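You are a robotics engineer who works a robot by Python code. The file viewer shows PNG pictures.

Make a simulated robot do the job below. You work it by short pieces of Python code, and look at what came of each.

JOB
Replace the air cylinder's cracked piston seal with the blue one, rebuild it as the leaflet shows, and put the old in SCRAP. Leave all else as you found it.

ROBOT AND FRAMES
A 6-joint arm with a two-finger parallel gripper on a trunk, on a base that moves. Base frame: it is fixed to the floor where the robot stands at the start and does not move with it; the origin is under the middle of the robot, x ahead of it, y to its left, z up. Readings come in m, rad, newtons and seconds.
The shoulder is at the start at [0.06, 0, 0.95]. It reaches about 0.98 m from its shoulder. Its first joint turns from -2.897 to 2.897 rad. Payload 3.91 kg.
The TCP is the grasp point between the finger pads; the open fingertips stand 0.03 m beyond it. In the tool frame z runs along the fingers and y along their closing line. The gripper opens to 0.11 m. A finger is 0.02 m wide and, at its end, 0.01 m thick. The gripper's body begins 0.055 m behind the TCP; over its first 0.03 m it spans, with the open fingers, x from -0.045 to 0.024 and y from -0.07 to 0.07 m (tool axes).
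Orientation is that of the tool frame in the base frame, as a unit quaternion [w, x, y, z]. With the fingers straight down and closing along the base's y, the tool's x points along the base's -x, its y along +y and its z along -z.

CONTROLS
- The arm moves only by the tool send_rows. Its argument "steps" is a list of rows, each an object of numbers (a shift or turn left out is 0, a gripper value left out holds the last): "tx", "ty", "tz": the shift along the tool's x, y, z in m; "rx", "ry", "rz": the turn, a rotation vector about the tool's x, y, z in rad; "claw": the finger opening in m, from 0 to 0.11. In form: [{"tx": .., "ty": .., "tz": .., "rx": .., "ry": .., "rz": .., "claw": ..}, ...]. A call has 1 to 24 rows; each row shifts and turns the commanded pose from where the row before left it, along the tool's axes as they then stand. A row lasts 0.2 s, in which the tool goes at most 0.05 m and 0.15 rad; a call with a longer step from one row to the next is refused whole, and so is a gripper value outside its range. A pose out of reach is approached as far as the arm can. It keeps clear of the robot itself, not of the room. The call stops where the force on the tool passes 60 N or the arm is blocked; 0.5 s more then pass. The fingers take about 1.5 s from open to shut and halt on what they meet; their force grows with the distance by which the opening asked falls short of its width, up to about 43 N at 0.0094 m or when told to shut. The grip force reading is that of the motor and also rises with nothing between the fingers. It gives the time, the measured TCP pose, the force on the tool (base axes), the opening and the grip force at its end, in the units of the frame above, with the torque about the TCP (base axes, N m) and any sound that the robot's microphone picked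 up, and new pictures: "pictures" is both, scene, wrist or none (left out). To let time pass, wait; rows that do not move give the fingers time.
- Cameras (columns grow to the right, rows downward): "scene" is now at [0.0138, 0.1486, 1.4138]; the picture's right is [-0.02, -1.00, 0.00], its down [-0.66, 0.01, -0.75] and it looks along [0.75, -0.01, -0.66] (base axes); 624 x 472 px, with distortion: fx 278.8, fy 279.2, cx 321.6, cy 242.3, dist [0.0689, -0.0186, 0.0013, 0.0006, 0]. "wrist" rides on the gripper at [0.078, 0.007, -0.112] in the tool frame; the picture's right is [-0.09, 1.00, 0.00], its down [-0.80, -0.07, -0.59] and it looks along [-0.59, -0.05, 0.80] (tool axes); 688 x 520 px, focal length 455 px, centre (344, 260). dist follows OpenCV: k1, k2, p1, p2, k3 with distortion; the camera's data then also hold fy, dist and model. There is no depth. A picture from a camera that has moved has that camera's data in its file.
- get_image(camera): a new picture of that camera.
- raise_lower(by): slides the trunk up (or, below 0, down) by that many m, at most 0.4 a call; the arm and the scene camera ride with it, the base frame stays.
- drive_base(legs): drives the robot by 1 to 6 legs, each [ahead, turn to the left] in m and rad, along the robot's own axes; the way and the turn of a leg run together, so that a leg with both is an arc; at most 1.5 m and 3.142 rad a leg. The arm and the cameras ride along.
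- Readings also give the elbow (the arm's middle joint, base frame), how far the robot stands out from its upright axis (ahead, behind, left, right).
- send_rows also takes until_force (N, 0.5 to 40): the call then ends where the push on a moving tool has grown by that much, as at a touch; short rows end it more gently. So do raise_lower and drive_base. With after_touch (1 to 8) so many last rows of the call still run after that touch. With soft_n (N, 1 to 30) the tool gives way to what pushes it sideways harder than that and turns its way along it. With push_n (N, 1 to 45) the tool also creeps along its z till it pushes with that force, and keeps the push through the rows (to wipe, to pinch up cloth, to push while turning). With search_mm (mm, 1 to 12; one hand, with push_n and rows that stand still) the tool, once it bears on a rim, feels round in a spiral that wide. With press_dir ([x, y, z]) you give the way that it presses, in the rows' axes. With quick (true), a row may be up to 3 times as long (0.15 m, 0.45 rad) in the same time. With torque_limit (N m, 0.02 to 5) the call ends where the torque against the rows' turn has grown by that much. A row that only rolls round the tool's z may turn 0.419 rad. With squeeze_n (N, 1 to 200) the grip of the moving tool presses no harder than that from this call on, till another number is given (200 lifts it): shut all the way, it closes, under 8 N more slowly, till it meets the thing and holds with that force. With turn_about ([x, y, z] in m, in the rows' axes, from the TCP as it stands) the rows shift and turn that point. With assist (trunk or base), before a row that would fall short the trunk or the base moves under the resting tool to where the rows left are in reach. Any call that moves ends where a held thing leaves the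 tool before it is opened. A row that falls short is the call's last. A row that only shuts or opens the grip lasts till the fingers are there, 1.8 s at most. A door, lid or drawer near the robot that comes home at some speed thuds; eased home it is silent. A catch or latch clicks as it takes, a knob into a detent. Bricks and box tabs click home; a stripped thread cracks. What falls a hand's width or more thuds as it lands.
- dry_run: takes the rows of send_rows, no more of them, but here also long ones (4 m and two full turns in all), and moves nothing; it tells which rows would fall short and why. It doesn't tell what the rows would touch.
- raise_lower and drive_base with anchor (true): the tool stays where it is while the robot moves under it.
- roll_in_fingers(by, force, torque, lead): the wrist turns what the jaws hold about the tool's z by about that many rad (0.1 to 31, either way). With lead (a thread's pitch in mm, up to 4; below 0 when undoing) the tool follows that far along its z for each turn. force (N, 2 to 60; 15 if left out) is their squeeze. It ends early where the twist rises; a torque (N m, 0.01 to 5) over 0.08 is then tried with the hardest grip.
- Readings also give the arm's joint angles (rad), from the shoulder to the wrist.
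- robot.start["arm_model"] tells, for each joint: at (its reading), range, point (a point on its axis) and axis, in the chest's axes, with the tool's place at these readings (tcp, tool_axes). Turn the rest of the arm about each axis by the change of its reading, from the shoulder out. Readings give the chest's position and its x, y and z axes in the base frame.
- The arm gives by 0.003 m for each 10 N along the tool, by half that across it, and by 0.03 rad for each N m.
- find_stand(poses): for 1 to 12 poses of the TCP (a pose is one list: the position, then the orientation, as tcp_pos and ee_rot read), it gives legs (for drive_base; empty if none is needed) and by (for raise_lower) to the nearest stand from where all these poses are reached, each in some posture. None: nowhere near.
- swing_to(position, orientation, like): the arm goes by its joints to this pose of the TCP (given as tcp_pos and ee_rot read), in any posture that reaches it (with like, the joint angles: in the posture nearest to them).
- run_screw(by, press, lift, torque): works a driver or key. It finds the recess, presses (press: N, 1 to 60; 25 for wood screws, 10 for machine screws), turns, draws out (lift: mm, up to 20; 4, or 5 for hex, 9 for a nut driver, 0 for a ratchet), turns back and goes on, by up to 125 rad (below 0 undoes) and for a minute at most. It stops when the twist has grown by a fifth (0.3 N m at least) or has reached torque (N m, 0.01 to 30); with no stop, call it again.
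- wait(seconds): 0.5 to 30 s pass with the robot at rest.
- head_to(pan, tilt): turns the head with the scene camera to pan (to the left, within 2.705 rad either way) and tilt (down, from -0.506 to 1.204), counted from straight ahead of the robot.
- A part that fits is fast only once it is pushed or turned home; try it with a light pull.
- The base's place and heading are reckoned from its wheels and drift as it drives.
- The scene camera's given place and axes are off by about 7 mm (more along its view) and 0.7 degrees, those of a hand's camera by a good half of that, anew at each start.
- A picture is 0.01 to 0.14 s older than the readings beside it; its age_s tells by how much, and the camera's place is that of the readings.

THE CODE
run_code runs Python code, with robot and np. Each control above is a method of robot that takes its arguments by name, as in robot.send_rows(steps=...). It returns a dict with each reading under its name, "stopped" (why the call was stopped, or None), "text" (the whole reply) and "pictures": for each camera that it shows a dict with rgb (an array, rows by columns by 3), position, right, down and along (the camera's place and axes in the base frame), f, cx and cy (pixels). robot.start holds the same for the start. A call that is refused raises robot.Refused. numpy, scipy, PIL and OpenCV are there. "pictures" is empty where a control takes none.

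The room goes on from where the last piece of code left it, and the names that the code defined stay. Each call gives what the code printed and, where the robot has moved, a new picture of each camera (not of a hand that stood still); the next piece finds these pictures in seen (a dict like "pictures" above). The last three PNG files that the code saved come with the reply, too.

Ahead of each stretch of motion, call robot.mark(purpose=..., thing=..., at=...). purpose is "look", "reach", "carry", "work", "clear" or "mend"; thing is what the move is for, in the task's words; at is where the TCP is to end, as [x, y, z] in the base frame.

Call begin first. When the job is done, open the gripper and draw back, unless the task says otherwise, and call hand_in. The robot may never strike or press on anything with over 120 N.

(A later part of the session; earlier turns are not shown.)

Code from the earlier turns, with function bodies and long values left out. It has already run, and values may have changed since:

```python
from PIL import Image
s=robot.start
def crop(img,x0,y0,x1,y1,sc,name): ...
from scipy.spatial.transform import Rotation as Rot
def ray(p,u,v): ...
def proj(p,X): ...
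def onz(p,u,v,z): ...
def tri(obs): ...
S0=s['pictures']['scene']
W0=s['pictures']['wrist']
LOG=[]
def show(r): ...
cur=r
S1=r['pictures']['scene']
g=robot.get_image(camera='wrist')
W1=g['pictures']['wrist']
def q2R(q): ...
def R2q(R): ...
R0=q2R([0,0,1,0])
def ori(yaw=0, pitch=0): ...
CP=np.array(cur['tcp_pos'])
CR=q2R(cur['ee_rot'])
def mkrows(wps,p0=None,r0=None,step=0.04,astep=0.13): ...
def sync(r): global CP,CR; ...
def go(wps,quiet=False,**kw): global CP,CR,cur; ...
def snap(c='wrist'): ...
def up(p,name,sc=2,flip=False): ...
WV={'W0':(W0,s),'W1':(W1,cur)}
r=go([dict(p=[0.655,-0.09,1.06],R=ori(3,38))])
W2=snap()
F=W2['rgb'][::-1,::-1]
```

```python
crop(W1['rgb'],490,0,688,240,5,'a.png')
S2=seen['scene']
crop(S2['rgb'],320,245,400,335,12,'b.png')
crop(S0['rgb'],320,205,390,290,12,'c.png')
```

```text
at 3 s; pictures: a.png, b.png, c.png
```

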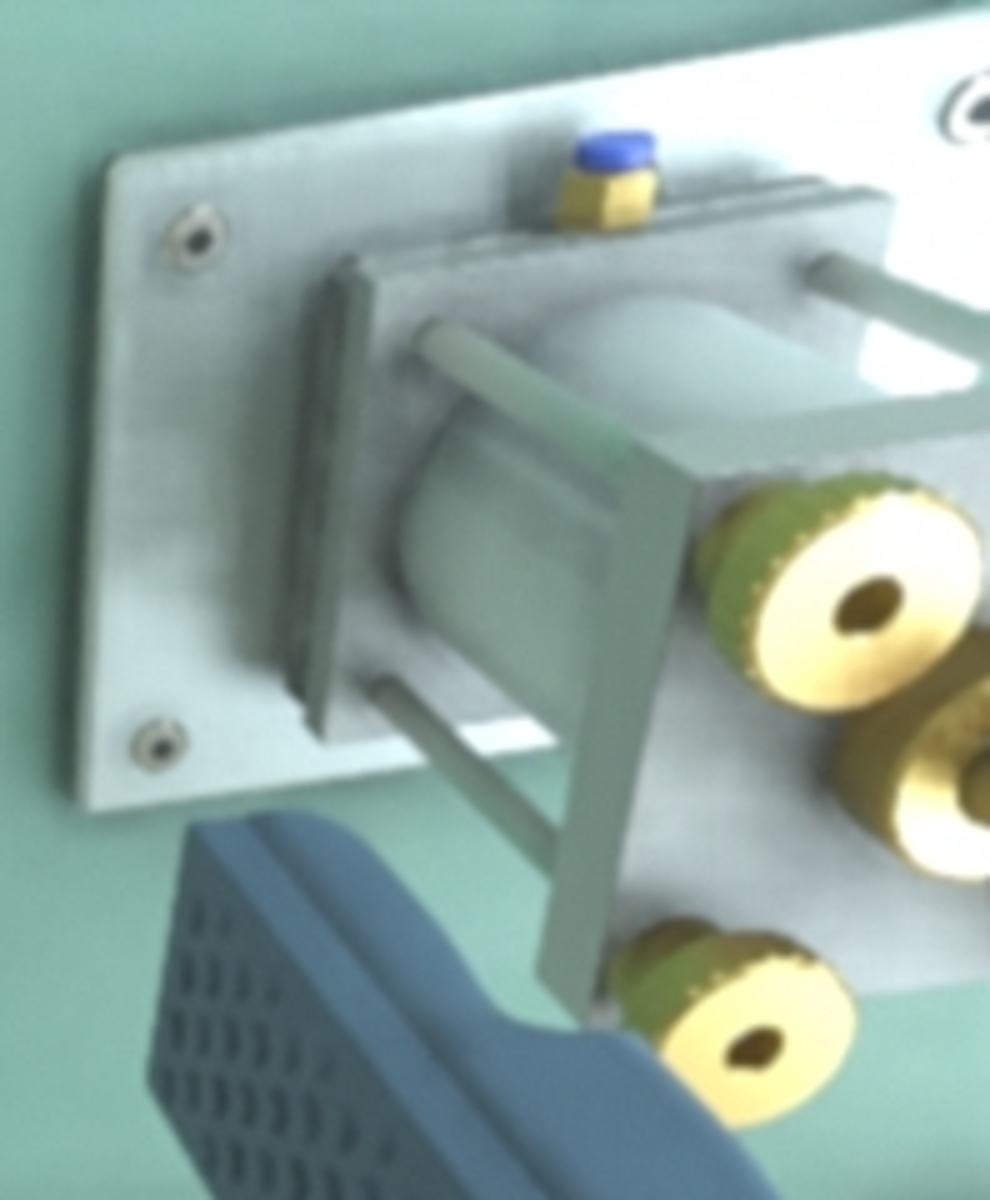

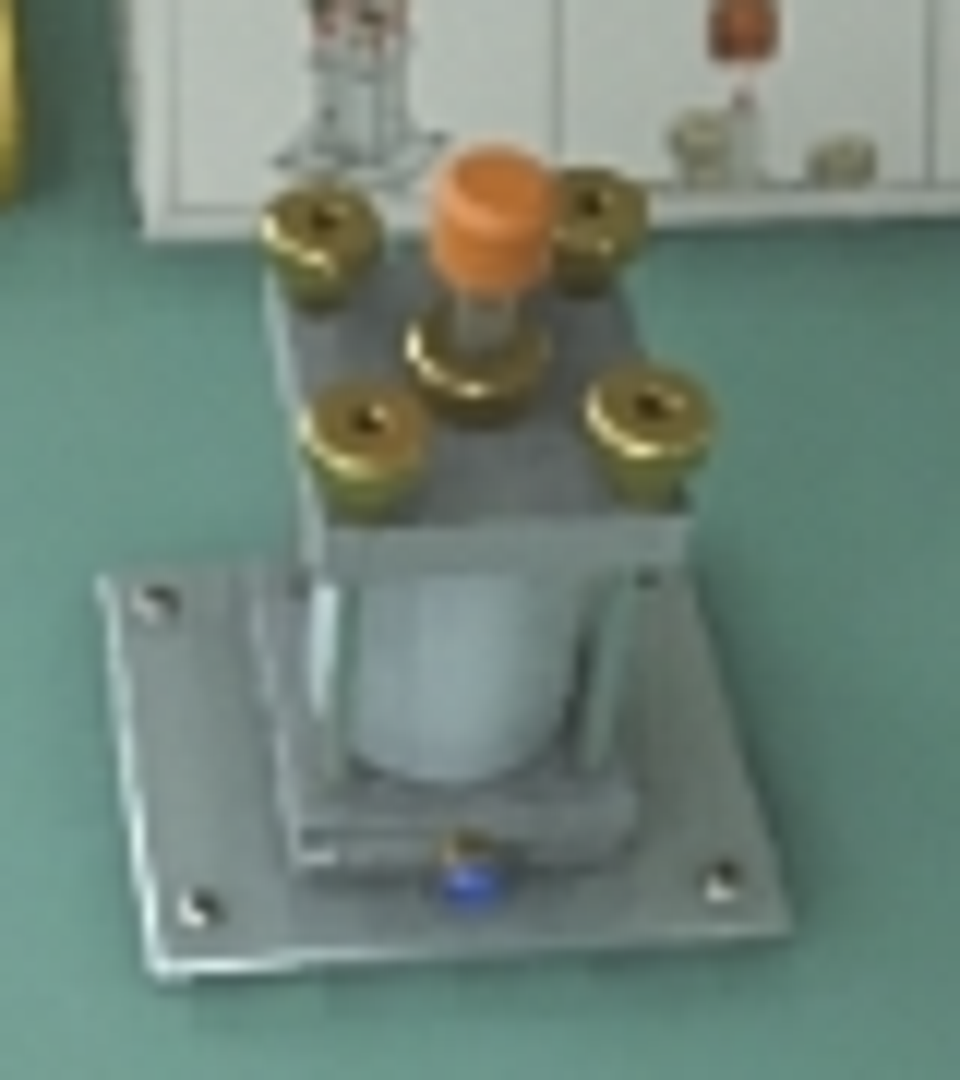

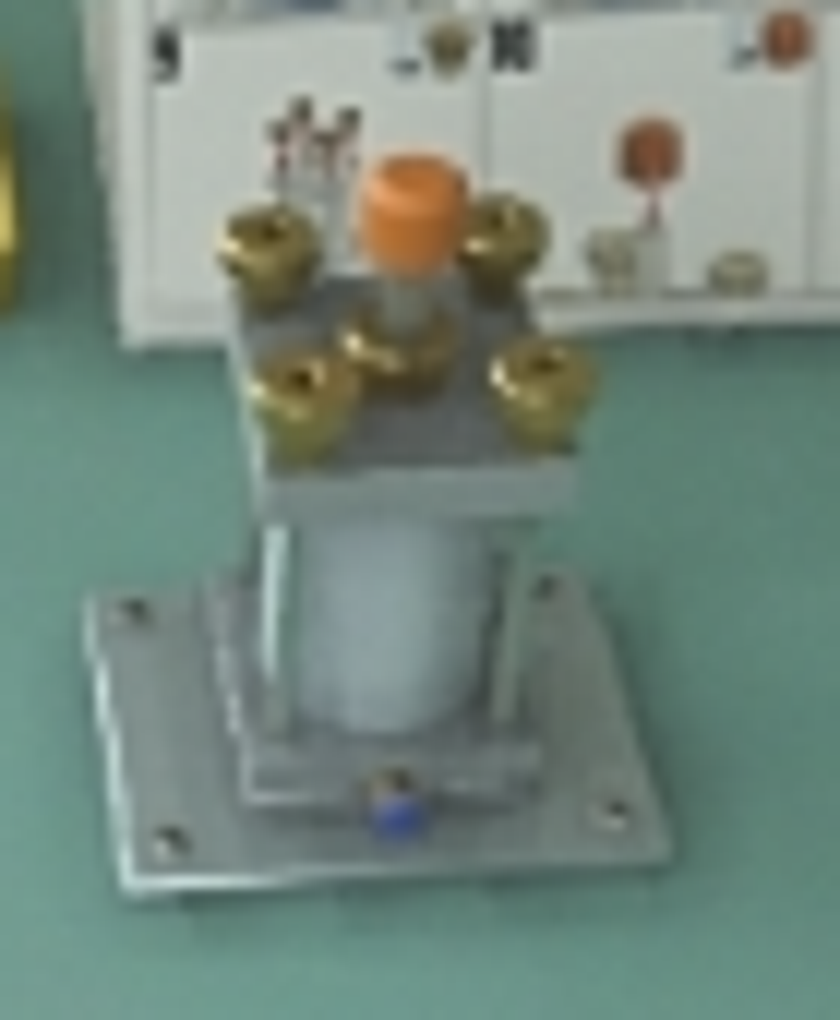

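```python
def cc(x0,y0,sc): return lambda X,Y:(x0+X/sc,y0+Y/sc)
a=cc(490,0,5);b=cc(320,245,12);c=cc(320,205,12)
OBS={ # name: {view:(u,v)}
 'nNR':{'W1':a(868,604),'S2':b(650,405),'S0':c(545,366)},
 'nFR':{'W1':a(755,1048),'S2':b(590,205),'S0':c(497,217)},
 'nNL':{'S2':b(364,420),'S0':c(302,380)},
 'nFL':{'S2':b(322,220),'S0':c(270,231)},
 'cap':{'S2':b(496,185),'S0':c(415,183)},
 'sNR':{'W1':a(198,240),'S2':b(722,880),'S0':c(613,810),'W0':(470+175/5,170+262/5)},
 'sFR':{'W1':a(160,747),'S2':b(645,580),'S0':c(545,586),'W0':(470+156/5,170+586/5)},
 'sNL':{'W1':a(985,108),'S2':b(202,905),'S0':c(172,840),'W0':(470+782/5,170+190/5)},
 'sFL':{'S2':b(157,600),'S0':c(134,608)},
 'seal':{'W1':(248,209.5),'W0':(276.5,326),'S2':(458,282.3)},
}
V={'W0':W0,'W1':W1,'S0':S0,'S2':S2,'W2':W2}
for n,o in OBS.items():
    print(n,tri([(V[k],*uv) for k,uv in o.items()]))
    for t in 'SW':
        oo=[(V[k],*uv) for k,uv in o.items() if k[0]==t]
        if len(oo)>1: print('      ',t,tri(oo))
```

```text
nNR (array([0.6027, 0.0223, 0.9272]), [array([-10.5, -13.8]), array([-0.6, -0.9]), array([-1.3, -2.3])])
       S (array([0.6206, 0.0146, 0.9039]), [array([ 0.3, -0. ]), array([-0.2,  0. ])])
nFR (array([0.6576, 0.0258, 0.928 ]), [array([ -9. , -14.7]), array([-0.5, -1.4]), array([-0.9, -2.2])])
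       S (array([0.6703, 0.0203, 0.9102]), [array([ 0.2, -0. ]), array([-0.1,  0. ])])
nNL (array([0.6192, 0.072 , 0.9016]), [array([ 0.2, -0. ]), array([-0.2,  0. ])])
       S (array([0.6192, 0.072 , 0.9016]), [array([ 0.2, -0. ]), array([-0.2,  0. ])])
nFL (array([0.6695, 0.0764, 0.9073]), [array([ 0.3, -0. ]), array([-0.2,  0. ])])
       S (array([0.6695, 0.0764, 0.9073]), [array([ 0.3, -0. ]), array([-0.2,  0. ])])
cap (array([0.6525, 0.0444, 0.9343]), [array([ 0.2, -0. ]), array([-0.2,  0. ])])
       S (array([0.6525, 0.0444, 0.9343]), [array([ 0.2, -0. ]), array([-0.2,  0. ])])
sNR (array([ 0.5915, -0.0062,  0.7917]), [array([-4.2, -8.3]), array([-1.1, -2. ]), array([-1.5, -2.4]), array([-3.9, -5.8])])
       S (array([ 0.596 , -0.0126,  0.7759]), [array([ 0.3, -0. ]), array([-0.2,  0. ])])
       W (array([ 0.5974, -0.0024,  0.7936]), [array([ 0.3, -0.1]), array([-0.3, -0.1])])
sFR (array([ 0.6725, -0.0014,  0.7941]), [array([-3.8, -9.8]), array([-1.3, -2.6]), array([-0.9, -2.6]), array([-3.7, -6.4])])
       S (array([ 0.6725, -0.0061,  0.7824]), [array([-0.2,  0. ]), array([ 0.2, -0. ])])
       W (array([0.6822, 0.0035, 0.7938]), [array([ 0.2, -0. ]), array([-0.2, -0.1])])
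sNL (array([0.5814, 0.1056, 0.7971]), [array([-5. , -9.5]), array([-0.8, -1.5]), array([-1.5, -3.3]), array([-4. , -6.4])])
       S (array([0.5997, 0.1002, 0.7622]), [array([ 0.4, -0. ]), array([-0.3,  0. ])])
       W (array([0.5879, 0.1104, 0.7987]), [array([-0.2, -0.1]), array([ 0.1, -0. ])])
sFL (array([0.6764, 0.107 , 0.7717]), [array([ 0.3, -0. ]), array([-0.3,  0. ])])
       S (array([0.6764, 0.107 , 0.7717]), [array([ 0.3, -0. ]), array([-0.3,  0. ])])
seal (array([ 0.723 , -0.2578,  0.7828]), [array([-1.2, -4. ]), array([-1. , -4.4]), array([-1. , -3.2])])
       W (array([ 0.7239, -0.2558,  0.7894]), [array([-0.2,  0. ]), array([ 0.1, -0.1])])
at 3 s; pictures: none, as the robot has not moved
```

```python
robot.mark(purpose='reach',thing='orange rod cap',at=[0.645,0.048,0.965])
r=go([dict(p=[0.625,0.015,1.05],R=ori(4,0))])
W3=snap();WV['W3']=(W3,r);V['W3']=W3
up(W3,'a.png',2)
```

```text
{'stopped': None, 'time': 5.1, 'tcp_pos': [0.6241, 0.0159, 1.0511], 'ee_rot': [0.0, -0.033, 0.999, -0.004], 'ft_force': [0.1, -0.1, 0.0], 'moment': [0.02, -0.04, -0.01], 'width': 0.11, 'finger_force': 0.0, 'joint angles': [-0.04, 0.014, 0.0, 1.913, -0.005, 1.216, -0.023]}
  > joints allow a turn about the tool's z of: [2.967, -2.967]
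   rows 6 err mm [-0.9  0.9  1.1] rot err [-0.008 -0.    -0.004]
at 5 s; pictures: scene, wrist, a.png
```

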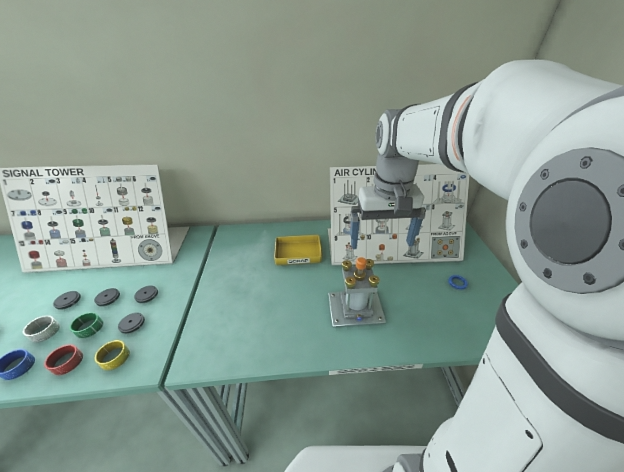

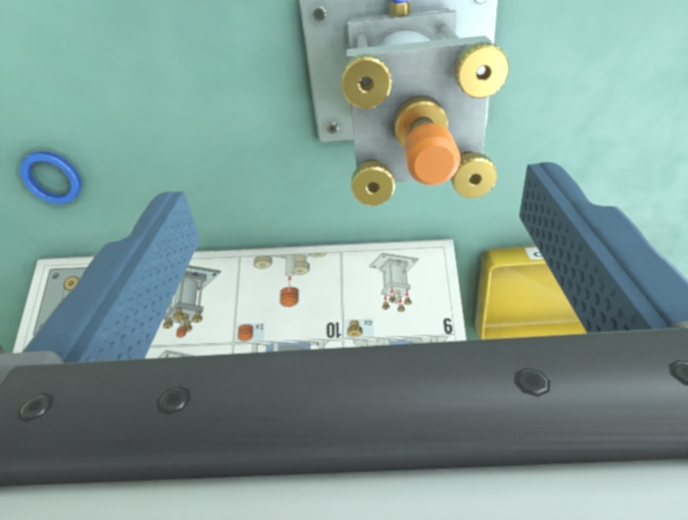

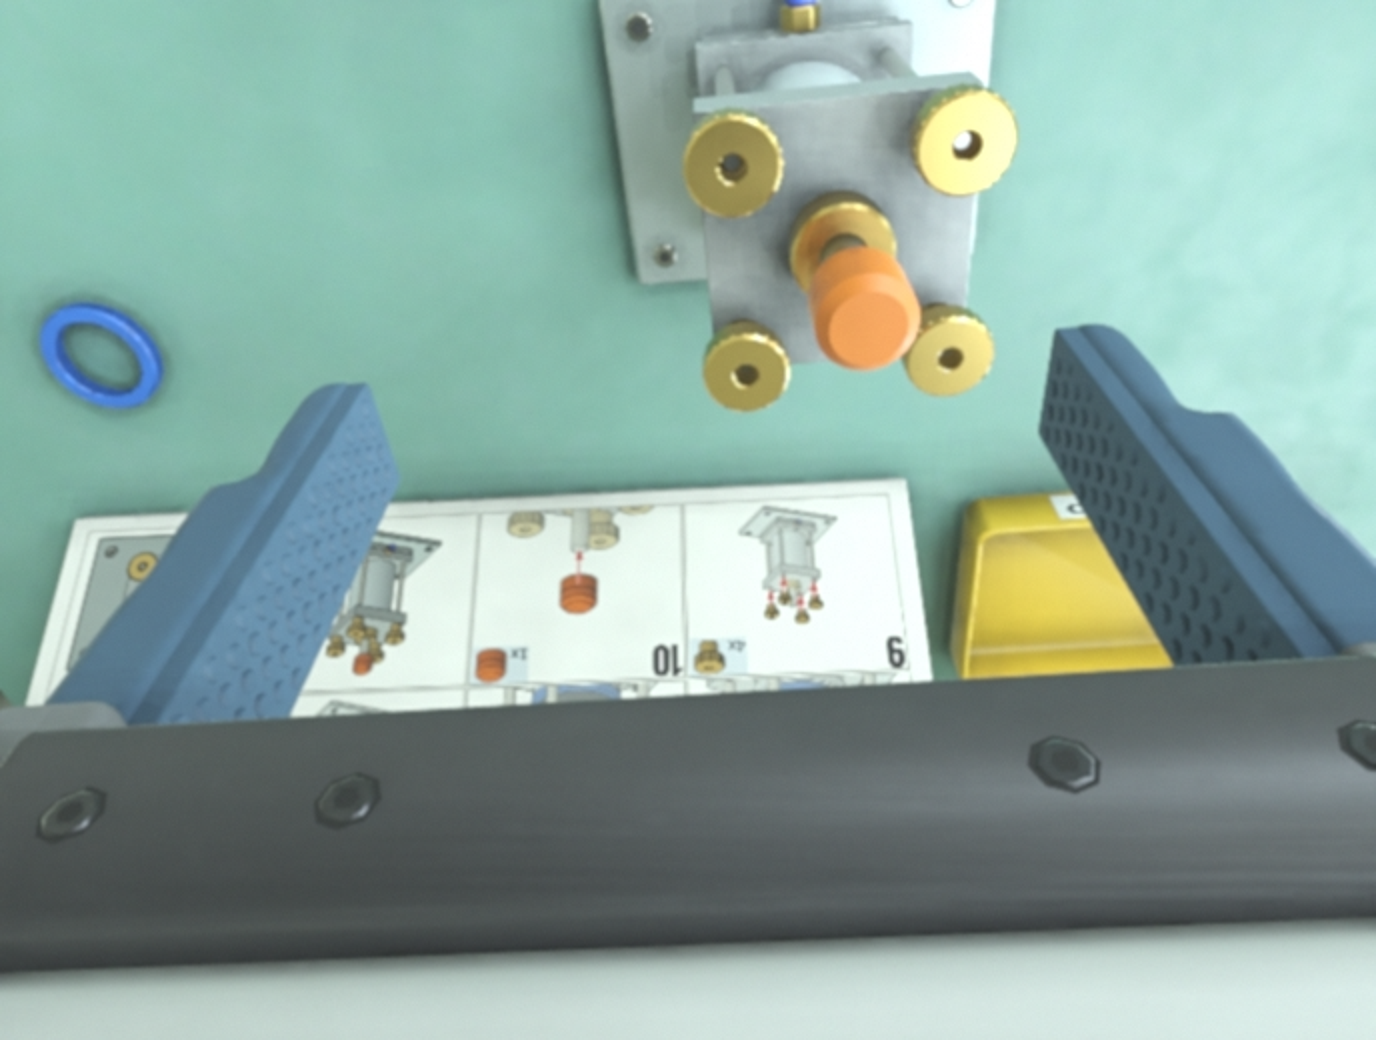

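```python
def camR(p): return np.stack([p['right'],p['down'],p['along']],1)
for k,(p,r) in WV.items():
    R=q2R(r['ee_rot']);t=np.array(r['tcp_pos'])
    print(k,R.inv().apply(p['position']-t),(R.inv().as_matrix()@camR(p)).T.ravel())
p,r=WV['W3'];R=q2R(r['ee_rot']);t=np.array(r['tcp_pos'])
for X in ([0.01,-0.055,0.03],[-0.01,-0.055,0.03],[0.01,0.055,0.03],[-0.01,0.055,0.03],[0.01,-0.055,-0.03],[0.01,0.055,-0.03],[0.024,0,-0.055],[0.024,0.03,-0.055],[0.024,-0.03,-0.055]):
    print(X,proj(p,t+R.apply(X)))
crop(W3['rgb'],60,175,220,375,5,'a.png')
crop(W3['rgb'],500,150,660,350,5,'b.png')
crop(W3['rgb'],300,0,520,215,5,'c.png')
```

```text
W0 [ 0.0798  0.0081 -0.1127] [-0.0909  0.9958  0.0015 -0.7999 -0.0722 -0.5957 -0.5931 -0.0555  0.8032]
W1 [ 0.079   0.005  -0.1126] [-0.0923  0.9957  0.0001 -0.8009 -0.0742 -0.5942 -0.5916 -0.0549  0.8043]
W2 [ 0.0792  0.0064 -0.1133] [-0.0868  0.9962 -0.001  -0.8006 -0.0703 -0.595  -0.5929 -0.0509  0.8038]
W3 [ 0.08    0.0065 -0.1116] [-0.089   0.996  -0.0014 -0.8014 -0.0725 -0.5937 -0.5915 -0.0518  0.8047]
[0.01, -0.055, 0.03] [[185.6182 192.5679]]
[-0.01, -0.055, 0.03] [[201.3654 240.0296]]
[0.01, 0.055, 0.03] [[505.6692 166.3286]]
[-0.01, 0.055, 0.03] [[498.9743 217.3172]]
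[0.01, -0.055, -0.03] [[116.6269 309.9323]]
[0.01, 0.055, -0.03] [[580.6631 277.9754]]
[0.024, 0, -0.055] [[334.9779 327.5662]]
[0.024, 0.03, -0.055] [[510.1781 316.1561]]
[0.024, -0.03, -0.055] [[166.5352 338.5363]]
at 5 s; pictures: a.png, b.png, c.png
```

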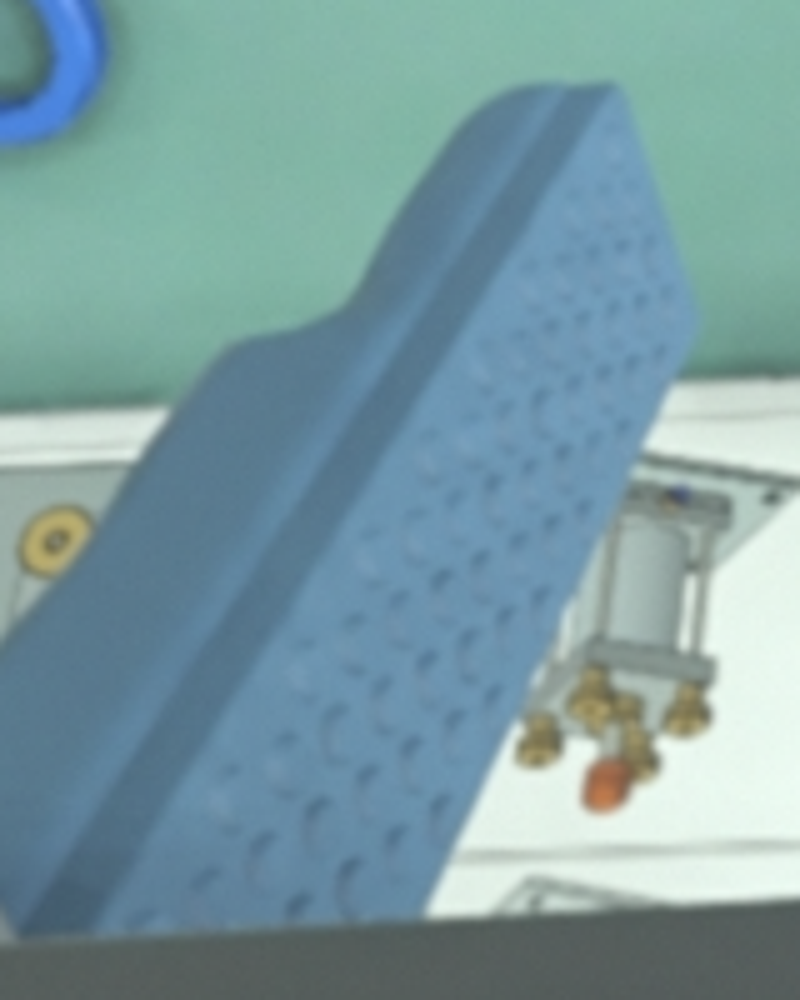

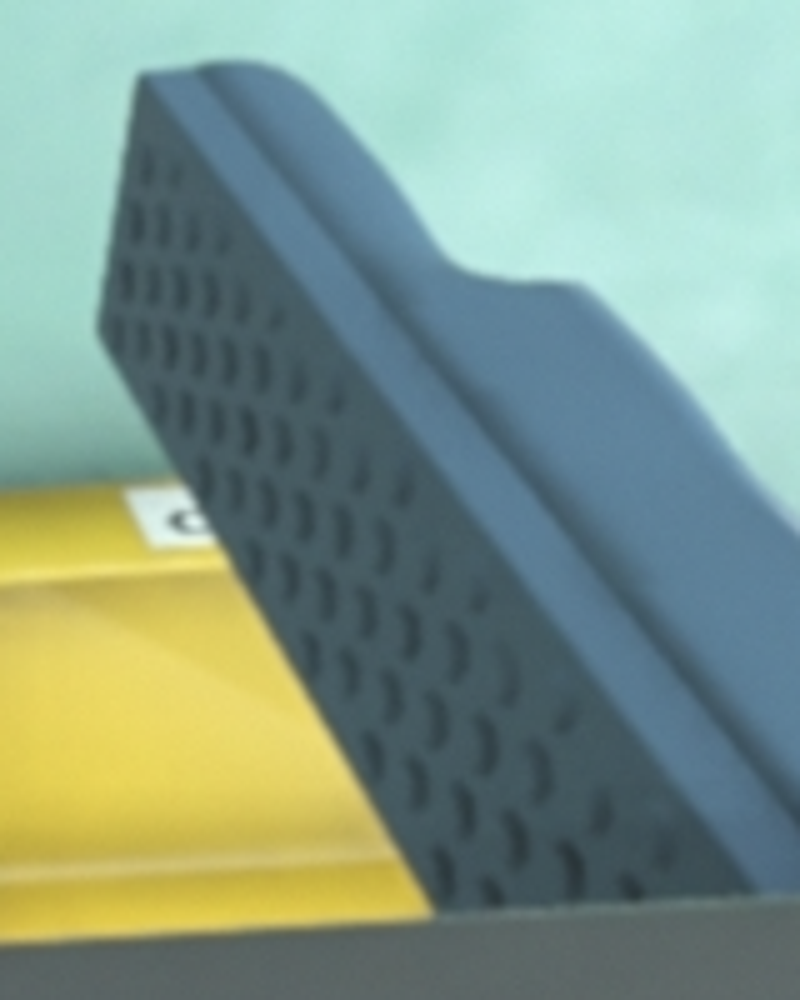

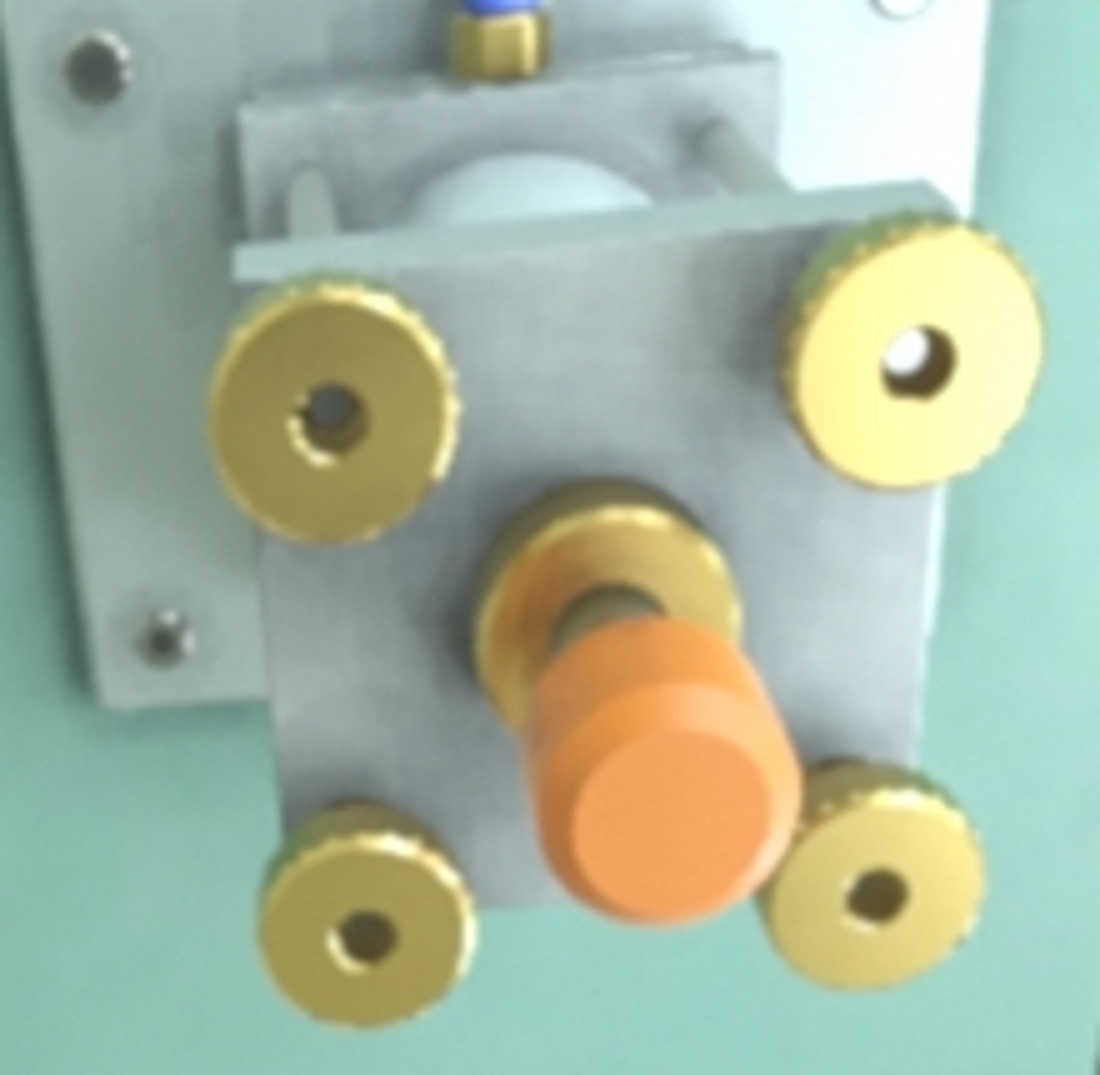

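```python
ts=[];Rs=[]
for k,(p,r) in WV.items():
    R=q2R(r['ee_rot']);t=np.array(r['tcp_pos'])
    ts.append(R.inv().apply(p['position']-t));Rs.append(R.inv()*Rot.from_matrix(camR(p)))
HT=np.mean(ts,0);HR=Rot.concatenate(Rs).mean()
print(HT,HR.as_matrix().T)
def toolfromcam(p):
    R=Rot.from_matrix(camR(p))*HR.inv();return p['position']-R.apply(HT),R
AM=s['arm_model']
def fk(q,chest=None):
    P=np.array(AM['tcp']);M=np.array(AM['tool_axes']).T
    for i in range(6,-1,-1):
        ax=np.array(AM['axis'][i]);
        if np.linalg.norm(ax)<0.5: continue
        Rr=Rot.from_rotvec(ax/np.linalg.norm(ax)*(q[i]-AM['at'][i]));pt=np.array(AM['point'][i])
        P=pt+Rr.apply(P-pt);M=Rr.as_matrix()@M
    return P,Rot.from_matrix(M)
cmd={'W1':(np.array(WV['W1'][1]['tcp_pos']),q2R(WV['W1'][1]['ee_rot'])),'W2':LOG[0][:2],'W3':LOG[1][:2]}
for k,(p,r) in WV.items():
    t,R=toolfromcam(p)
    P,Rf=fk(r['joint angles'])
    print(k,'cam',t,'read',r['tcp_pos'],'fk',P+np.array(r['chest position']),'chest',r['chest position'],r['robot x, y, heading'])
    if k in cmd: print('    cam-cmd',t-cmd[k][0],(R*cmd[k][1].inv()).as_rotvec(),' fk rot',(Rf*cmd[k][1].inv()).as_rotvec())
print(S1['position'],S2['position'],seen['scene']['position'])
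print(S1['along'],S2['along'],seen['scene']['along'])
print(seen['wrist']['position'],W3['position'])
```

```text
[ 0.0795  0.0065 -0.1126] [[-0.0898  0.996  -0.0002]
 [-0.8007 -0.0723 -0.5947]
 [-0.5923 -0.0532  0.804 ]]
W0 cam [ 0.4238 -0.1467  1.0678] read [0.424, -0.148, 1.0676] fk [ 0.422  -0.1468  1.068 ] chest [-0.0008, -0.0002, 0.9501] [-0.0009, 0.0007, 0.0]
W1 cam [ 0.5858 -0.1475  1.0677] read [0.5854, -0.1458, 1.0677] fk [ 0.5865 -0.145   1.0684] chest [0.1637, 0.0016, 0.9505] [0.1613, -0.0024, 0.002]
    cam-cmd [ 0.0004 -0.0017 -0.    ] [-0.0002  0.0006 -0.0025]  fk rot [ 0.0009  0.0022 -0.0041]
W2 cam [ 0.6537 -0.0891  1.0616] read [0.6539, -0.0893, 1.0607] fk [ 0.6555 -0.0888  1.0606] chest [0.1633, 0.0016, 0.9506] [0.1612, -0.0024, 0.002]
    cam-cmd [-0.0013  0.0009  0.0016] [-0.0018  0.0027  0.0011]  fk rot [-0.0021  0.0032 -0.0011]
W3 cam [0.6234 0.0161 1.0501] read [0.6241, 0.0159, 1.0511] fk [0.6238 0.0155 1.0498] chest [0.1611, 0.0003, 0.9488] [0.1612, -0.0024, 0.002]
    cam-cmd [-0.0016  0.0011  0.0001] [-0.0068  0.0009 -0.0031]  fk rot [-0.0047  0.0012 -0.0051]
[0.1755 0.1486 1.4138] [0.1749 0.1485 1.4138] [0.1747 0.1485 1.4138]
[ 0.7507 -0.0116 -0.6606] [ 0.7509 -0.0116 -0.6603] [ 0.751  -0.0116 -0.6602]
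[0.5438 0.018  1.1627] [0.5438 0.018  1.1627]
at 5 s; pictures: none, as the robot has not moved
```

```python
from scipy.optimize import least_squares
d=cc(300,0,5)
OBS['nNR']['W3']=d(332,418);OBS['nNL']['W3']=d(918,360);OBS['nFR']['W3']=d(364,938);OBS['nFL']['W3']=d(875,897)
OBS['cap']['W3']=d(671,825);OBS['sNR']['W3']=d(100,68);OBS['sFR']['W3']=d(165,638);OBS['seal']['W3']=(50.8,177.8)
OBS['bFR']={'W3':d(100,712),'W1':a(85,812),'W0':(470+92/5,170+630/5)}
OBS['lBL']={'W3':(453,239.7),'S2':b(148,240),'S0':c(125,348)}
OBS['lBR']={'W3':(37.5,259.5),'W1':(220,283.5)}
FING=[([0.01,-1,0.03],(184,192)),([-0.01,-1,0.03],(200,241)),([0.01,1,0.03],(527.6,165)),([-0.01,1,0.03],(519.6,216))]
def corr(p,x):
    q=dict(p);M=camR(p);q['position']=p['position']+M@x[:3]
    M2=M@Rot.from_rotvec(x[3:6]).as_matrix();q['right'],q['down'],q['along']=M2.T
    return q
def shift(p,x):
    q=dict(p);Rz=Rot.from_euler('z',x[2])
    q['position']=Rz.apply(p['position'])+[x[0],x[1],0]
    for k in('right','down','along'):q[k]=Rz.apply(p[k])
    return q
toolcam=dict(position=HT,right=HR.as_matrix()[:,0],down=HR.as_matrix()[:,1],along=HR.as_matrix()[:,2],f=454.8,cx=344.,cy=260.)
def BA(verbose=True,usefing=True):
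    names=list(OBS)
    X0=np.array([tri([(V[k],*uv) for k,uv in OBS[n].items()])[0] for n in names])
    def cams(x):
        C={}
        for k,p in V.items():
            q=corr(p,x[0:6] if k[0]=='W' else x[6:12])
            if k in('W0','S0'):q=shift(q,x[12:15])
            C[k]=q
        return C
    def res(x):
        C=cams(x);P=x[16:].reshape(-1,3);o=[]
        for n,X in zip(names,P):
            for k,uv in OBS[n].items(): o+=list((proj(C[k],X)[0]-uv)/0.5)
        tc=corr(toolcam,x[:6])
        if usefing:
            for X,uv in FING: o+=list((proj(tc,[X[0],X[1]*x[15],X[2]])[0]-uv)/2.0)
        o+=list(x[0:3]/0.003)+list(x[3:6]/0.005)+list(x[6:9]/0.007)+list(x[9:12]/0.01)+list(x[12:15]/[0.003,0.003,0.005])+[(x[15]-0.055)/0.004]
        return np.array(o)
    x0=np.r_[np.zeros(15),0.055,X0.ravel()]
    so=least_squares(res,x0,x_scale=0.001)
    x=so.x;cov=np.linalg.inv(so.jac.T@so.jac);sd=np.sqrt(np.diag(cov))
    C=cams(x);P=dict(zip(names,x[16:].reshape(-1,3)))
    if verbose:
        print('cost',so.cost,'W',x[:6],'sd',sd[:6],'\nS',x[6:12],'odo',x[12:15],'half',x[15])
        for i,n in enumerate(names):
            print(n,P[n],'sd',np.round(sd[16+3*i:19+3*i]*1000,1),{k:tuple(np.round(proj(C[k],P[n])[0]-uv,1)) for k,uv in OBS[n].items()})
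        tc=corr(toolcam,x[:6]);print([np.round(proj(tc,[X[0],X[1]*x[15],X[2]])[0]-uv,1) for X,uv in FING])
    return x,P
np.set_printoptions(legacy='1.25',precision=4,suppress=True)
XC,PT=BA()
```

```text
cost 18.662215769428375 W [-0.0031 -0.0005  0.0027  0.0047  0.0012 -0.009 ] sd [0.0007 0.0007 0.0025 0.0033 0.0032 0.0014] 
S [ 0.0036 -0.0003 -0.0138  0.0123 -0.0124 -0.006 ] odo [ 0.0007 -0.0004 -0.0009] half 0.058173325109556195
nNR [0.6065 0.0223 0.9308] sd [1.4 0.5 2.4] {'W1': (0.0, -0.3), 'S2': (0.2, 0.1), 'S0': (-0.0, -0.0), 'W3': (-0.0, 0.2)}
nFR [0.6626 0.0267 0.9311] sd [1.4 0.5 2.5] {'W1': (0.0, -0.3), 'S2': (0.1, -0.2), 'S0': (0.1, 0.2), 'W3': (0.0, 0.2)}
nNL [0.6017 0.0783 0.9311] sd [1.4 0.6 2.9] {'S2': (0.3, 0.4), 'S0': (0.2, -0.1), 'W3': (0.1, 0.1)}
nFL [0.658  0.0828 0.9311] sd [1.7 0.7 3.1] {'S2': (0.1, -0.1), 'S0': (-0.0, 0.1), 'W3': (0.0, 0.0)}
cap [0.6342 0.053  0.9641] sd [1.6 0.6 3. ] {'S2': (-0.2, -0.0), 'S0': (-0.3, -0.3), 'W3': (-0.1, -0.1)}
sNR [ 0.5947 -0.0072  0.7919] sd [1.5 0.8 2.6] {'W1': (0.3, -0.3), 'S2': (0.1, -0.1), 'S0': (-0.0, 0.5), 'W0': (-0.5, 0.3), 'W3': (0.1, 0.1)}
sFR [ 0.6788 -0.0005  0.7917] sd [1.7 0.9 2.7] {'W1': (0.2, -0.5), 'S2': (-0.8, -0.6), 'S0': (0.0, 0.4), 'W0': (-0.3, 0.1), 'W3': (-0.2, 0.3)}
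sNL [0.585  0.1062 0.7951] sd [1.6 1.  3. ] {'W1': (-0.2, 0.1), 'S2': (0.3, 0.3), 'S0': (-0.1, -0.3), 'W0': (0.3, -0.1)}
sFL [0.6655 0.1137 0.7986] sd [10.7  1.5 12.1] {'S2': (0.1, -0.0), 'S0': (-0.1, 0.0)}
seal [ 0.7247 -0.2589  0.785 ] sd [1.9 1.2 2.8] {'W1': (0.2, 0.1), 'W0': (-0.1, -0.1), 'S2': (0.4, 0.0), 'W3': (-0.0, -0.0)}
bFR [ 0.6918 -0.0119  0.7899] sd [1.7 0.9 2.7] {'W3': (-0.1, -0.1), 'W1': (-0.2, 0.2), 'W0': (0.4, -0.2)}
lBL [0.7917 0.113  0.79  ] sd [3.4 1.2 4.7] {'W3': (-0.2, -0.1), 'S2': (-0.3, 0.1), 'S0': (-0.3, -0.6)}
lBR [ 0.8166 -0.3101  0.784 ] sd [2.2 1.5 3.2] {'W3': (0.0, -0.3), 'W1': (-0.0, 0.4)}
[array([ 0.1, -1. ]), array([-0.3, -1.8]), array([0.3, 0.9]), array([-0.4,  1.8])]
at 5 s; pictures: none, as the robot has not moved
```

```python
def actual():
    p=snap();t,R=toolfromcam(p);return t,R,p
def resync():
    global CP,CR
    CP,CR,p=actual();return p
def mv(wps,**kw):
    """closed on the camera-implied pose"""
    global CP,CR,LASTW
    resync()
    r=go(wps,quiet=True,**kw)
    tp=np.array(wps[-1]['p']);tR=LOG[-1][1]
    t,R,p=actual();LASTW=p
    print('stopped',r['stopped'],'t',r['time'],'F',r['ft_force'],'M',r['moment'],'w',r['width'],'ff',r['finger_force'])
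    print('   at',t,'err mm',np.round((t-tp)*1000,1),'rot err',np.round((R*tR.inv()).as_rotvec(),3),'read',r['tcp_pos'],'q',r['joint angles'])
    known=('time','tcp_pos','ee_rot','ft_force','moment','width','finger_force','joint angles','elbow','trunk travel','robot x','stands out','chest','head pan','joints allow')
    for l in r['text'].split('\n'):
        if not l.startswith(known): print('   >',l)
    CP,CR=t,R
    return r
YAW=4.6
r=mv([dict(p=[0.6335,0.0528,1.005],R=ori(YAW),claw=0.05)])
W4=LASTW;V['W4']=W4;WV['W4']=(W4,r)
crop(W4['rgb'],220,0,480,260,4,'a.png')
```

```text
stopped None t 6.1 F [0.6, -0.3, -0.4] M [-0.03, 0.01, -0.01] w 0.0501 ff 0.1
   at [0.6344 0.0504 1.0038] err mm [ 0.9 -2.4 -1.2] rot err [ 0.008 -0.003  0.   ] read [0.6344, 0.0513, 1.0042] q [-0.119, 0.079, 0.0, 1.969, 0.009, 1.091, 0.037]
at 6 s; pictures: scene, wrist, a.png
```

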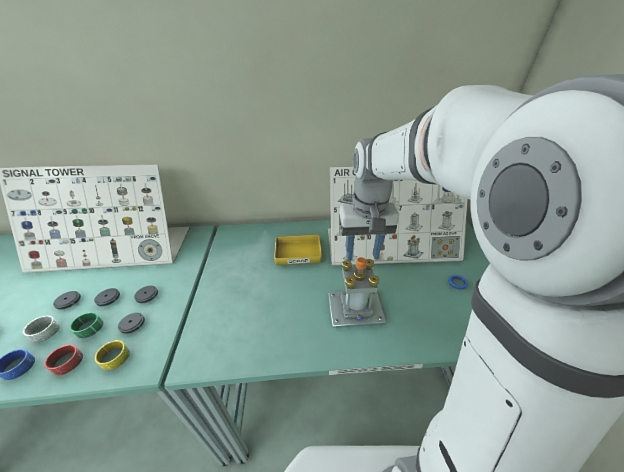

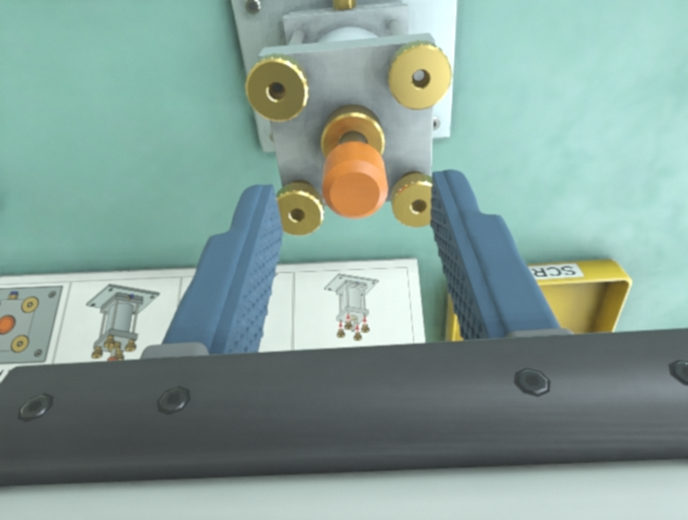

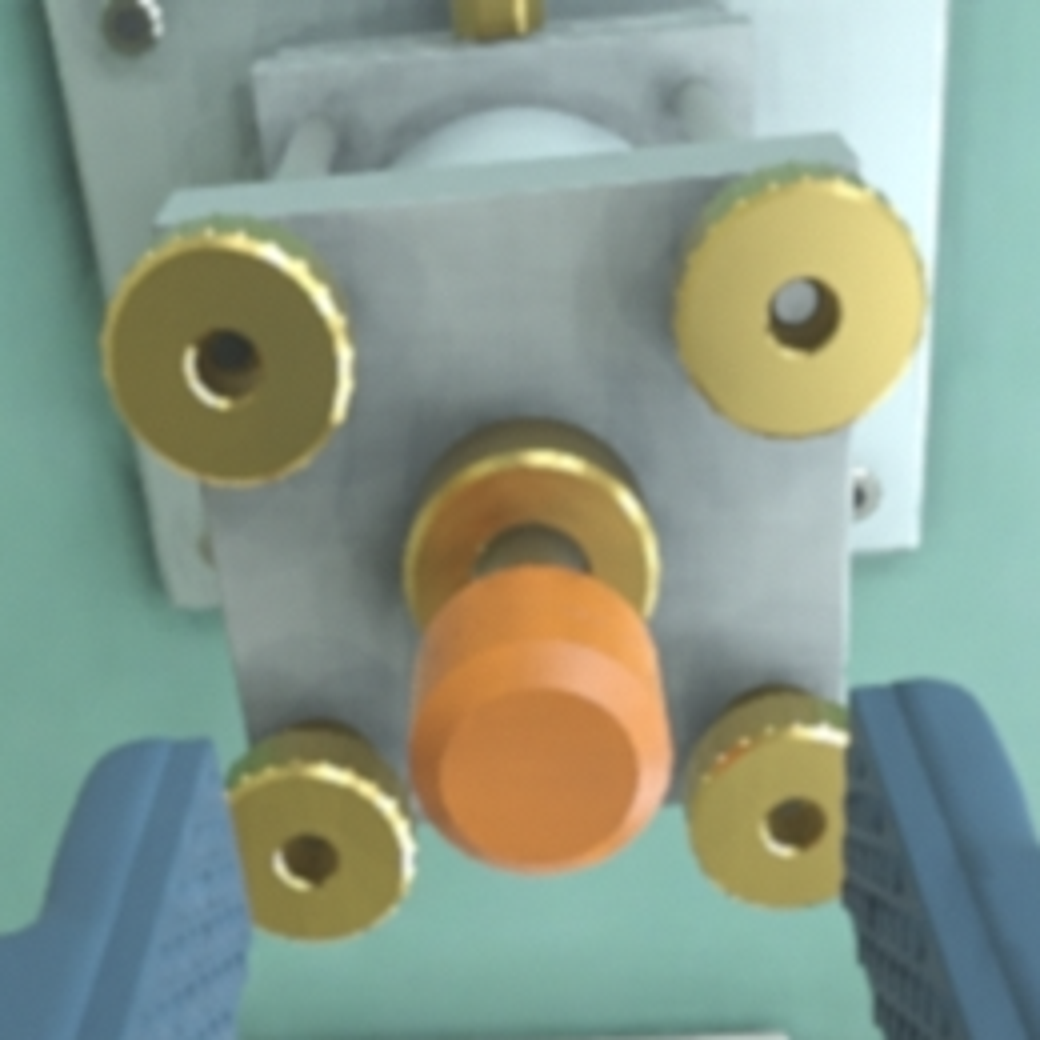

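```python
e=cc(220,0,4)
OBS['nNR']['W4']=e(224,366);OBS['nNL']['W4']=e(804,315);OBS['nFR']['W4']=e(307,862);OBS['nFL']['W4']=e(795,826)
OBS['cap']['W4']=e(539,779);OBS['sNR']['W4']=e(130,22);OBS['sFL']['W4']=e(857,495)
OBS['bFL']={'W4':e(920,548),'S2':b(97,576),'S0':c(85,592)}
OBS['lBL']['W4']=(417,259)
FING=[([0.01,-1,0.03],0.11,(184,192)),([-0.01,-1,0.03],0.11,(200,241)),([0.01,1,0.03],0.11,(527.6,165)),([-0.01,1,0.03],0.11,(519.6,216)),
      ([0.01,-1,0.03],0.0501,e(212,740)),([0.01,1,0.03],0.0501,e(850,690))]
def BA(verbose=True,fs=1.5):
    names=list(OBS)
    X0=np.array([tri([(V[k],*uv) for k,uv in OBS[n].items()])[0] for n in names])
    def cams(x):
        C={}
        for k,p in V.items():
            q=corr(p,x[0:6] if k[0]=='W' else x[6:12])
            if k in('W0','S0'):q=shift(q,x[12:15])
            C[k]=q
        return C
    def fres(x):
        tc=corr(toolcam,x[:6])
        return [proj(tc,[X[0],X[1]*(w/2+x[15]),X[2]])[0]-uv for X,w,uv in FING]
    def res(x):
        C=cams(x);P=x[16:].reshape(-1,3);o=[]
        for n,X in zip(names,P):
            for k,uv in OBS[n].items(): o+=list((proj(C[k],X)[0]-uv)/0.35)
        o+=list(np.ravel(fres(x))/fs)
        o+=list(x[0:3]/[0.003,0.003,0.008])+list(x[3:6]/0.006)+list(x[6:9]/[0.007,0.007,0.015])+list(x[9:12]/0.01)+list(x[12:15]/[0.003,0.003,0.005])+[x[15]/0.002]
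        return np.array(o)
    x0=np.r_[np.zeros(15),0.0,X0.ravel()]
    so=least_squares(res,x0,x_scale=0.001)
    x=so.x;cov=np.linalg.inv(so.jac.T@so.jac);sd=np.sqrt(np.diag(cov))
    C=cams(x);P=dict(zip(names,x[16:].reshape(-1,3)))
    if verbose:
        print('cost',so.cost,'W',x[:6],'sd',sd[:6],'\nS',x[6:12],'odo',x[12:15],'half',x[15])
        for i,n in enumerate(names):
            print(n,P[n],'sd',np.round(sd[16+3*i:19+3*i]*1000,1),{k:tuple(np.round(proj(C[k],P[n])[0]-uv,1)) for k,uv in OBS[n].items()})
        print(np.round(fres(x),1).tolist())
    return x,P
XC,PT=BA()
XC2,PT2=BA(fs=1000)
```

```text
cost 133.08322745246855 W [-0.0006 -0.0049  0.009  -0.0174 -0.0122 -0.014 ] sd [0.0004 0.0004 0.0017 0.0019 0.0021 0.001 ] 
S [ 0.0039  0.0054 -0.0126  0.0209 -0.0114 -0.0121] odo [-0.0023 -0.0017  0.0006] half 0.0007365806311797465
nNR [0.6125 0.0204 0.9235] sd [0.9 0.3 1.7] {'W1': (0.7, -0.3), 'S2': (-0.2, 0.8), 'S0': (-0.5, 0.6), 'W3': (-1.9, 1.0), 'W4': (0.9, -0.5)}
nFR [0.6689 0.0248 0.9247] sd [1.  0.3 1.7] {'W1': (0.5, 0.3), 'S2': (-0.1, 0.3), 'S0': (-0.1, 0.8), 'W3': (-1.3, 0.8), 'W4': (0.7, -0.8)}
nNL [0.6066 0.0762 0.9272] sd [1.  0.3 2. ] {'S2': (0.3, 0.2), 'S0': (0.2, -0.3), 'W3': (-0.3, 0.8), 'W4': (0.3, -0.7)}
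nFL [0.6618 0.0804 0.9288] sd [1.2 0.3 2.1] {'S2': (0.4, -0.2), 'S0': (0.2, -0.1), 'W3': (-0.2, 0.4), 'W4': (0.3, -0.4)}
cap [0.6359 0.0511 0.9641] sd [1.1 0.2 1.9] {'S2': (0.1, -0.3), 'S0': (-0.2, -0.8), 'W3': (-0.4, 0.1), 'W4': (0.3, -0.2)}
sNR [ 0.6032 -0.0111  0.7843] sd [1.  0.5 1.8] {'W1': (0.4, -0.9), 'S2': (0.0, -0.3), 'S0': (-0.1, 0.3), 'W0': (-0.6, 0.6), 'W3': (-1.1, 0.3), 'W4': (1.0, 0.0)}
sFR [ 0.6883 -0.0042  0.7844] sd [1.1 0.6 1.8] {'W1': (0.4, -0.6), 'S2': (-0.8, -0.7), 'S0': (-0.0, 0.4), 'W0': (-0.3, -0.2), 'W3': (-0.5, 0.6)}
sNL [0.5948 0.104  0.7833] sd [1.1 0.7 2. ] {'W1': (0.3, 0.0), 'S2': (0.0, 0.2), 'S0': (-0.3, -0.1), 'W0': (-0.5, 0.1)}
sFL [0.6791 0.1104 0.7847] sd [1.4 0.6 2.7] {'S2': (0.3, -0.1), 'S0': (0.1, 0.3), 'W4': (0.1, 0.0)}
seal [ 0.7333 -0.2641  0.7831] sd [1.3 0.8 2. ] {'W1': (-0.4, 0.3), 'W0': (0.9, -0.7), 'S2': (0.5, -0.3), 'W3': (-0.1, 0.2)}
bFR [ 0.7014 -0.0157  0.7831] sd [1.2 0.6 1.8] {'W3': (-0.3, 0.1), 'W1': (0.0, 0.2), 'W0': (0.4, -0.5)}
lBL [0.8041 0.1102 0.7818] sd [2.4 0.7 3.2] {'W3': (-0.5, 0.3), 'S2': (-0.1, -0.2), 'S0': (-0.0, -0.7), 'W4': (0.5, -0.5)}
lBR [ 0.8243 -0.3147  0.786 ] sd [1.6 1.  2.2] {'W3': (0.1, -0.5), 'W1': (-0.0, 0.5)}
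bFL [0.6914 0.1244 0.7792] sd [1.5 0.6 2.8] {'W4': (0.1, 0.0), 'S2': (0.3, -0.2), 'S0': (-0.1, 0.3)}
[[-0.3, -2.0], [0.4, -1.5], [0.9, 1.0], [-0.4, 3.8], [-0.1, -1.2], [-0.1, 0.2]]
cost 125.06853944078804 W [-0.0039 -0.0073  0.0174 -0.0183 -0.0123 -0.0133] sd [0.0027 0.0027 0.0057 0.002  0.0025 0.0013] 
S [ 0.0067  0.0097 -0.0057  0.0214 -0.0111 -0.0119] odo [-0.0027 -0.0018  0.0008] half -4.915482880791659e-07
nNR [0.6157 0.0171 0.915 ] sd [4.5 2.9 4.8] {'W1': (0.6, -0.2), 'S2': (-0.2, 0.7), 'S0': (-0.5, 0.6), 'W3': (-1.7, 1.0), 'W4': (0.8, -0.5)}
nFR [0.6723 0.0214 0.9163] sd [4.6 2.9 4.8] {'W1': (0.5, 0.4), 'S2': (-0.1, 0.3), 'S0': (-0.1, 0.7), 'W3': (-1.2, 0.8), 'W4': (0.6, -0.8)}
nNL [0.61   0.0731 0.9185] sd [4.5 2.8 5.1] {'S2': (0.3, 0.2), 'S0': (0.2, -0.3), 'W3': (-0.2, 0.8), 'W4': (0.2, -0.7)}
nFL [0.6654 0.0773 0.92  ] sd [4.7 2.9 5.1] {'S2': (0.4, -0.2), 'S0': (0.2, -0.1), 'W3': (-0.1, 0.5), 'W4': (0.2, -0.4)}
cap [0.6394 0.0478 0.9554] sd [4.6 2.9 5. ] {'S2': (0.1, -0.3), 'S0': (-0.2, -0.7), 'W3': (-0.4, 0.1), 'W4': (0.3, -0.2)}
sNR [ 0.6066 -0.0144  0.7756] sd [4.6 2.9 5. ] {'W1': (0.4, -0.8), 'S2': (0.0, -0.4), 'S0': (-0.2, 0.3), 'W0': (-0.6, 0.7), 'W3': (-1.0, 0.3), 'W4': (0.9, 0.0)}
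sFR [ 0.6918 -0.0075  0.7758] sd [4.7 3.  5. ] {'W1': (0.4, -0.5), 'S2': (-0.8, -0.7), 'S0': (-0.0, 0.4), 'W0': (-0.3, -0.2), 'W3': (-0.4, 0.5)}
sNL [0.5982 0.101  0.7746] sd [4.6 2.9 5.1] {'W1': (0.3, -0.0), 'S2': (0.0, 0.2), 'S0': (-0.3, -0.1), 'W0': (-0.5, 0.0)}
sFL [0.6828 0.1074 0.7759] sd [4.8 3.  5.4] {'S2': (0.3, -0.1), 'S0': (0.1, 0.3), 'W4': (0.1, 0.0)}
seal [ 0.7367 -0.2679  0.7745] sd [5.1 3.2 5.3] {'W1': (-0.4, 0.3), 'W0': (0.9, -0.7), 'S2': (0.5, -0.3), 'W3': (-0.1, 0.2)}
bFR [ 0.7048 -0.0191  0.7747] sd [4.8 3.1 5. ] {'W3': (-0.3, 0.1), 'W1': (-0.0, 0.2), 'W0': (0.4, -0.5)}
lBL [0.8083 0.1071 0.7728] sd [5.4 3.2 5.7] {'W3': (-0.5, 0.3), 'S2': (-0.1, -0.2), 'S0': (-0.0, -0.7), 'W4': (0.4, -0.5)}
lBR [ 0.8278 -0.3186  0.7775] sd [5.3 3.4 5.4] {'W3': (0.1, -0.5), 'W1': (-0.0, 0.5)}
bFL [0.6952 0.1214 0.7703] sd [4.8 3.  5.4] {'W4': (0.1, 0.0), 'S2': (0.3, -0.2), 'S0': (-0.1, 0.3)}
[[2.5, 1.7], [4.0, 4.6], [20.5, 3.6], [17.0, 9.1], [8.2, 2.1], [13.3, 3.2]]
at 6 s; pictures: none, as the robot has not moved
```

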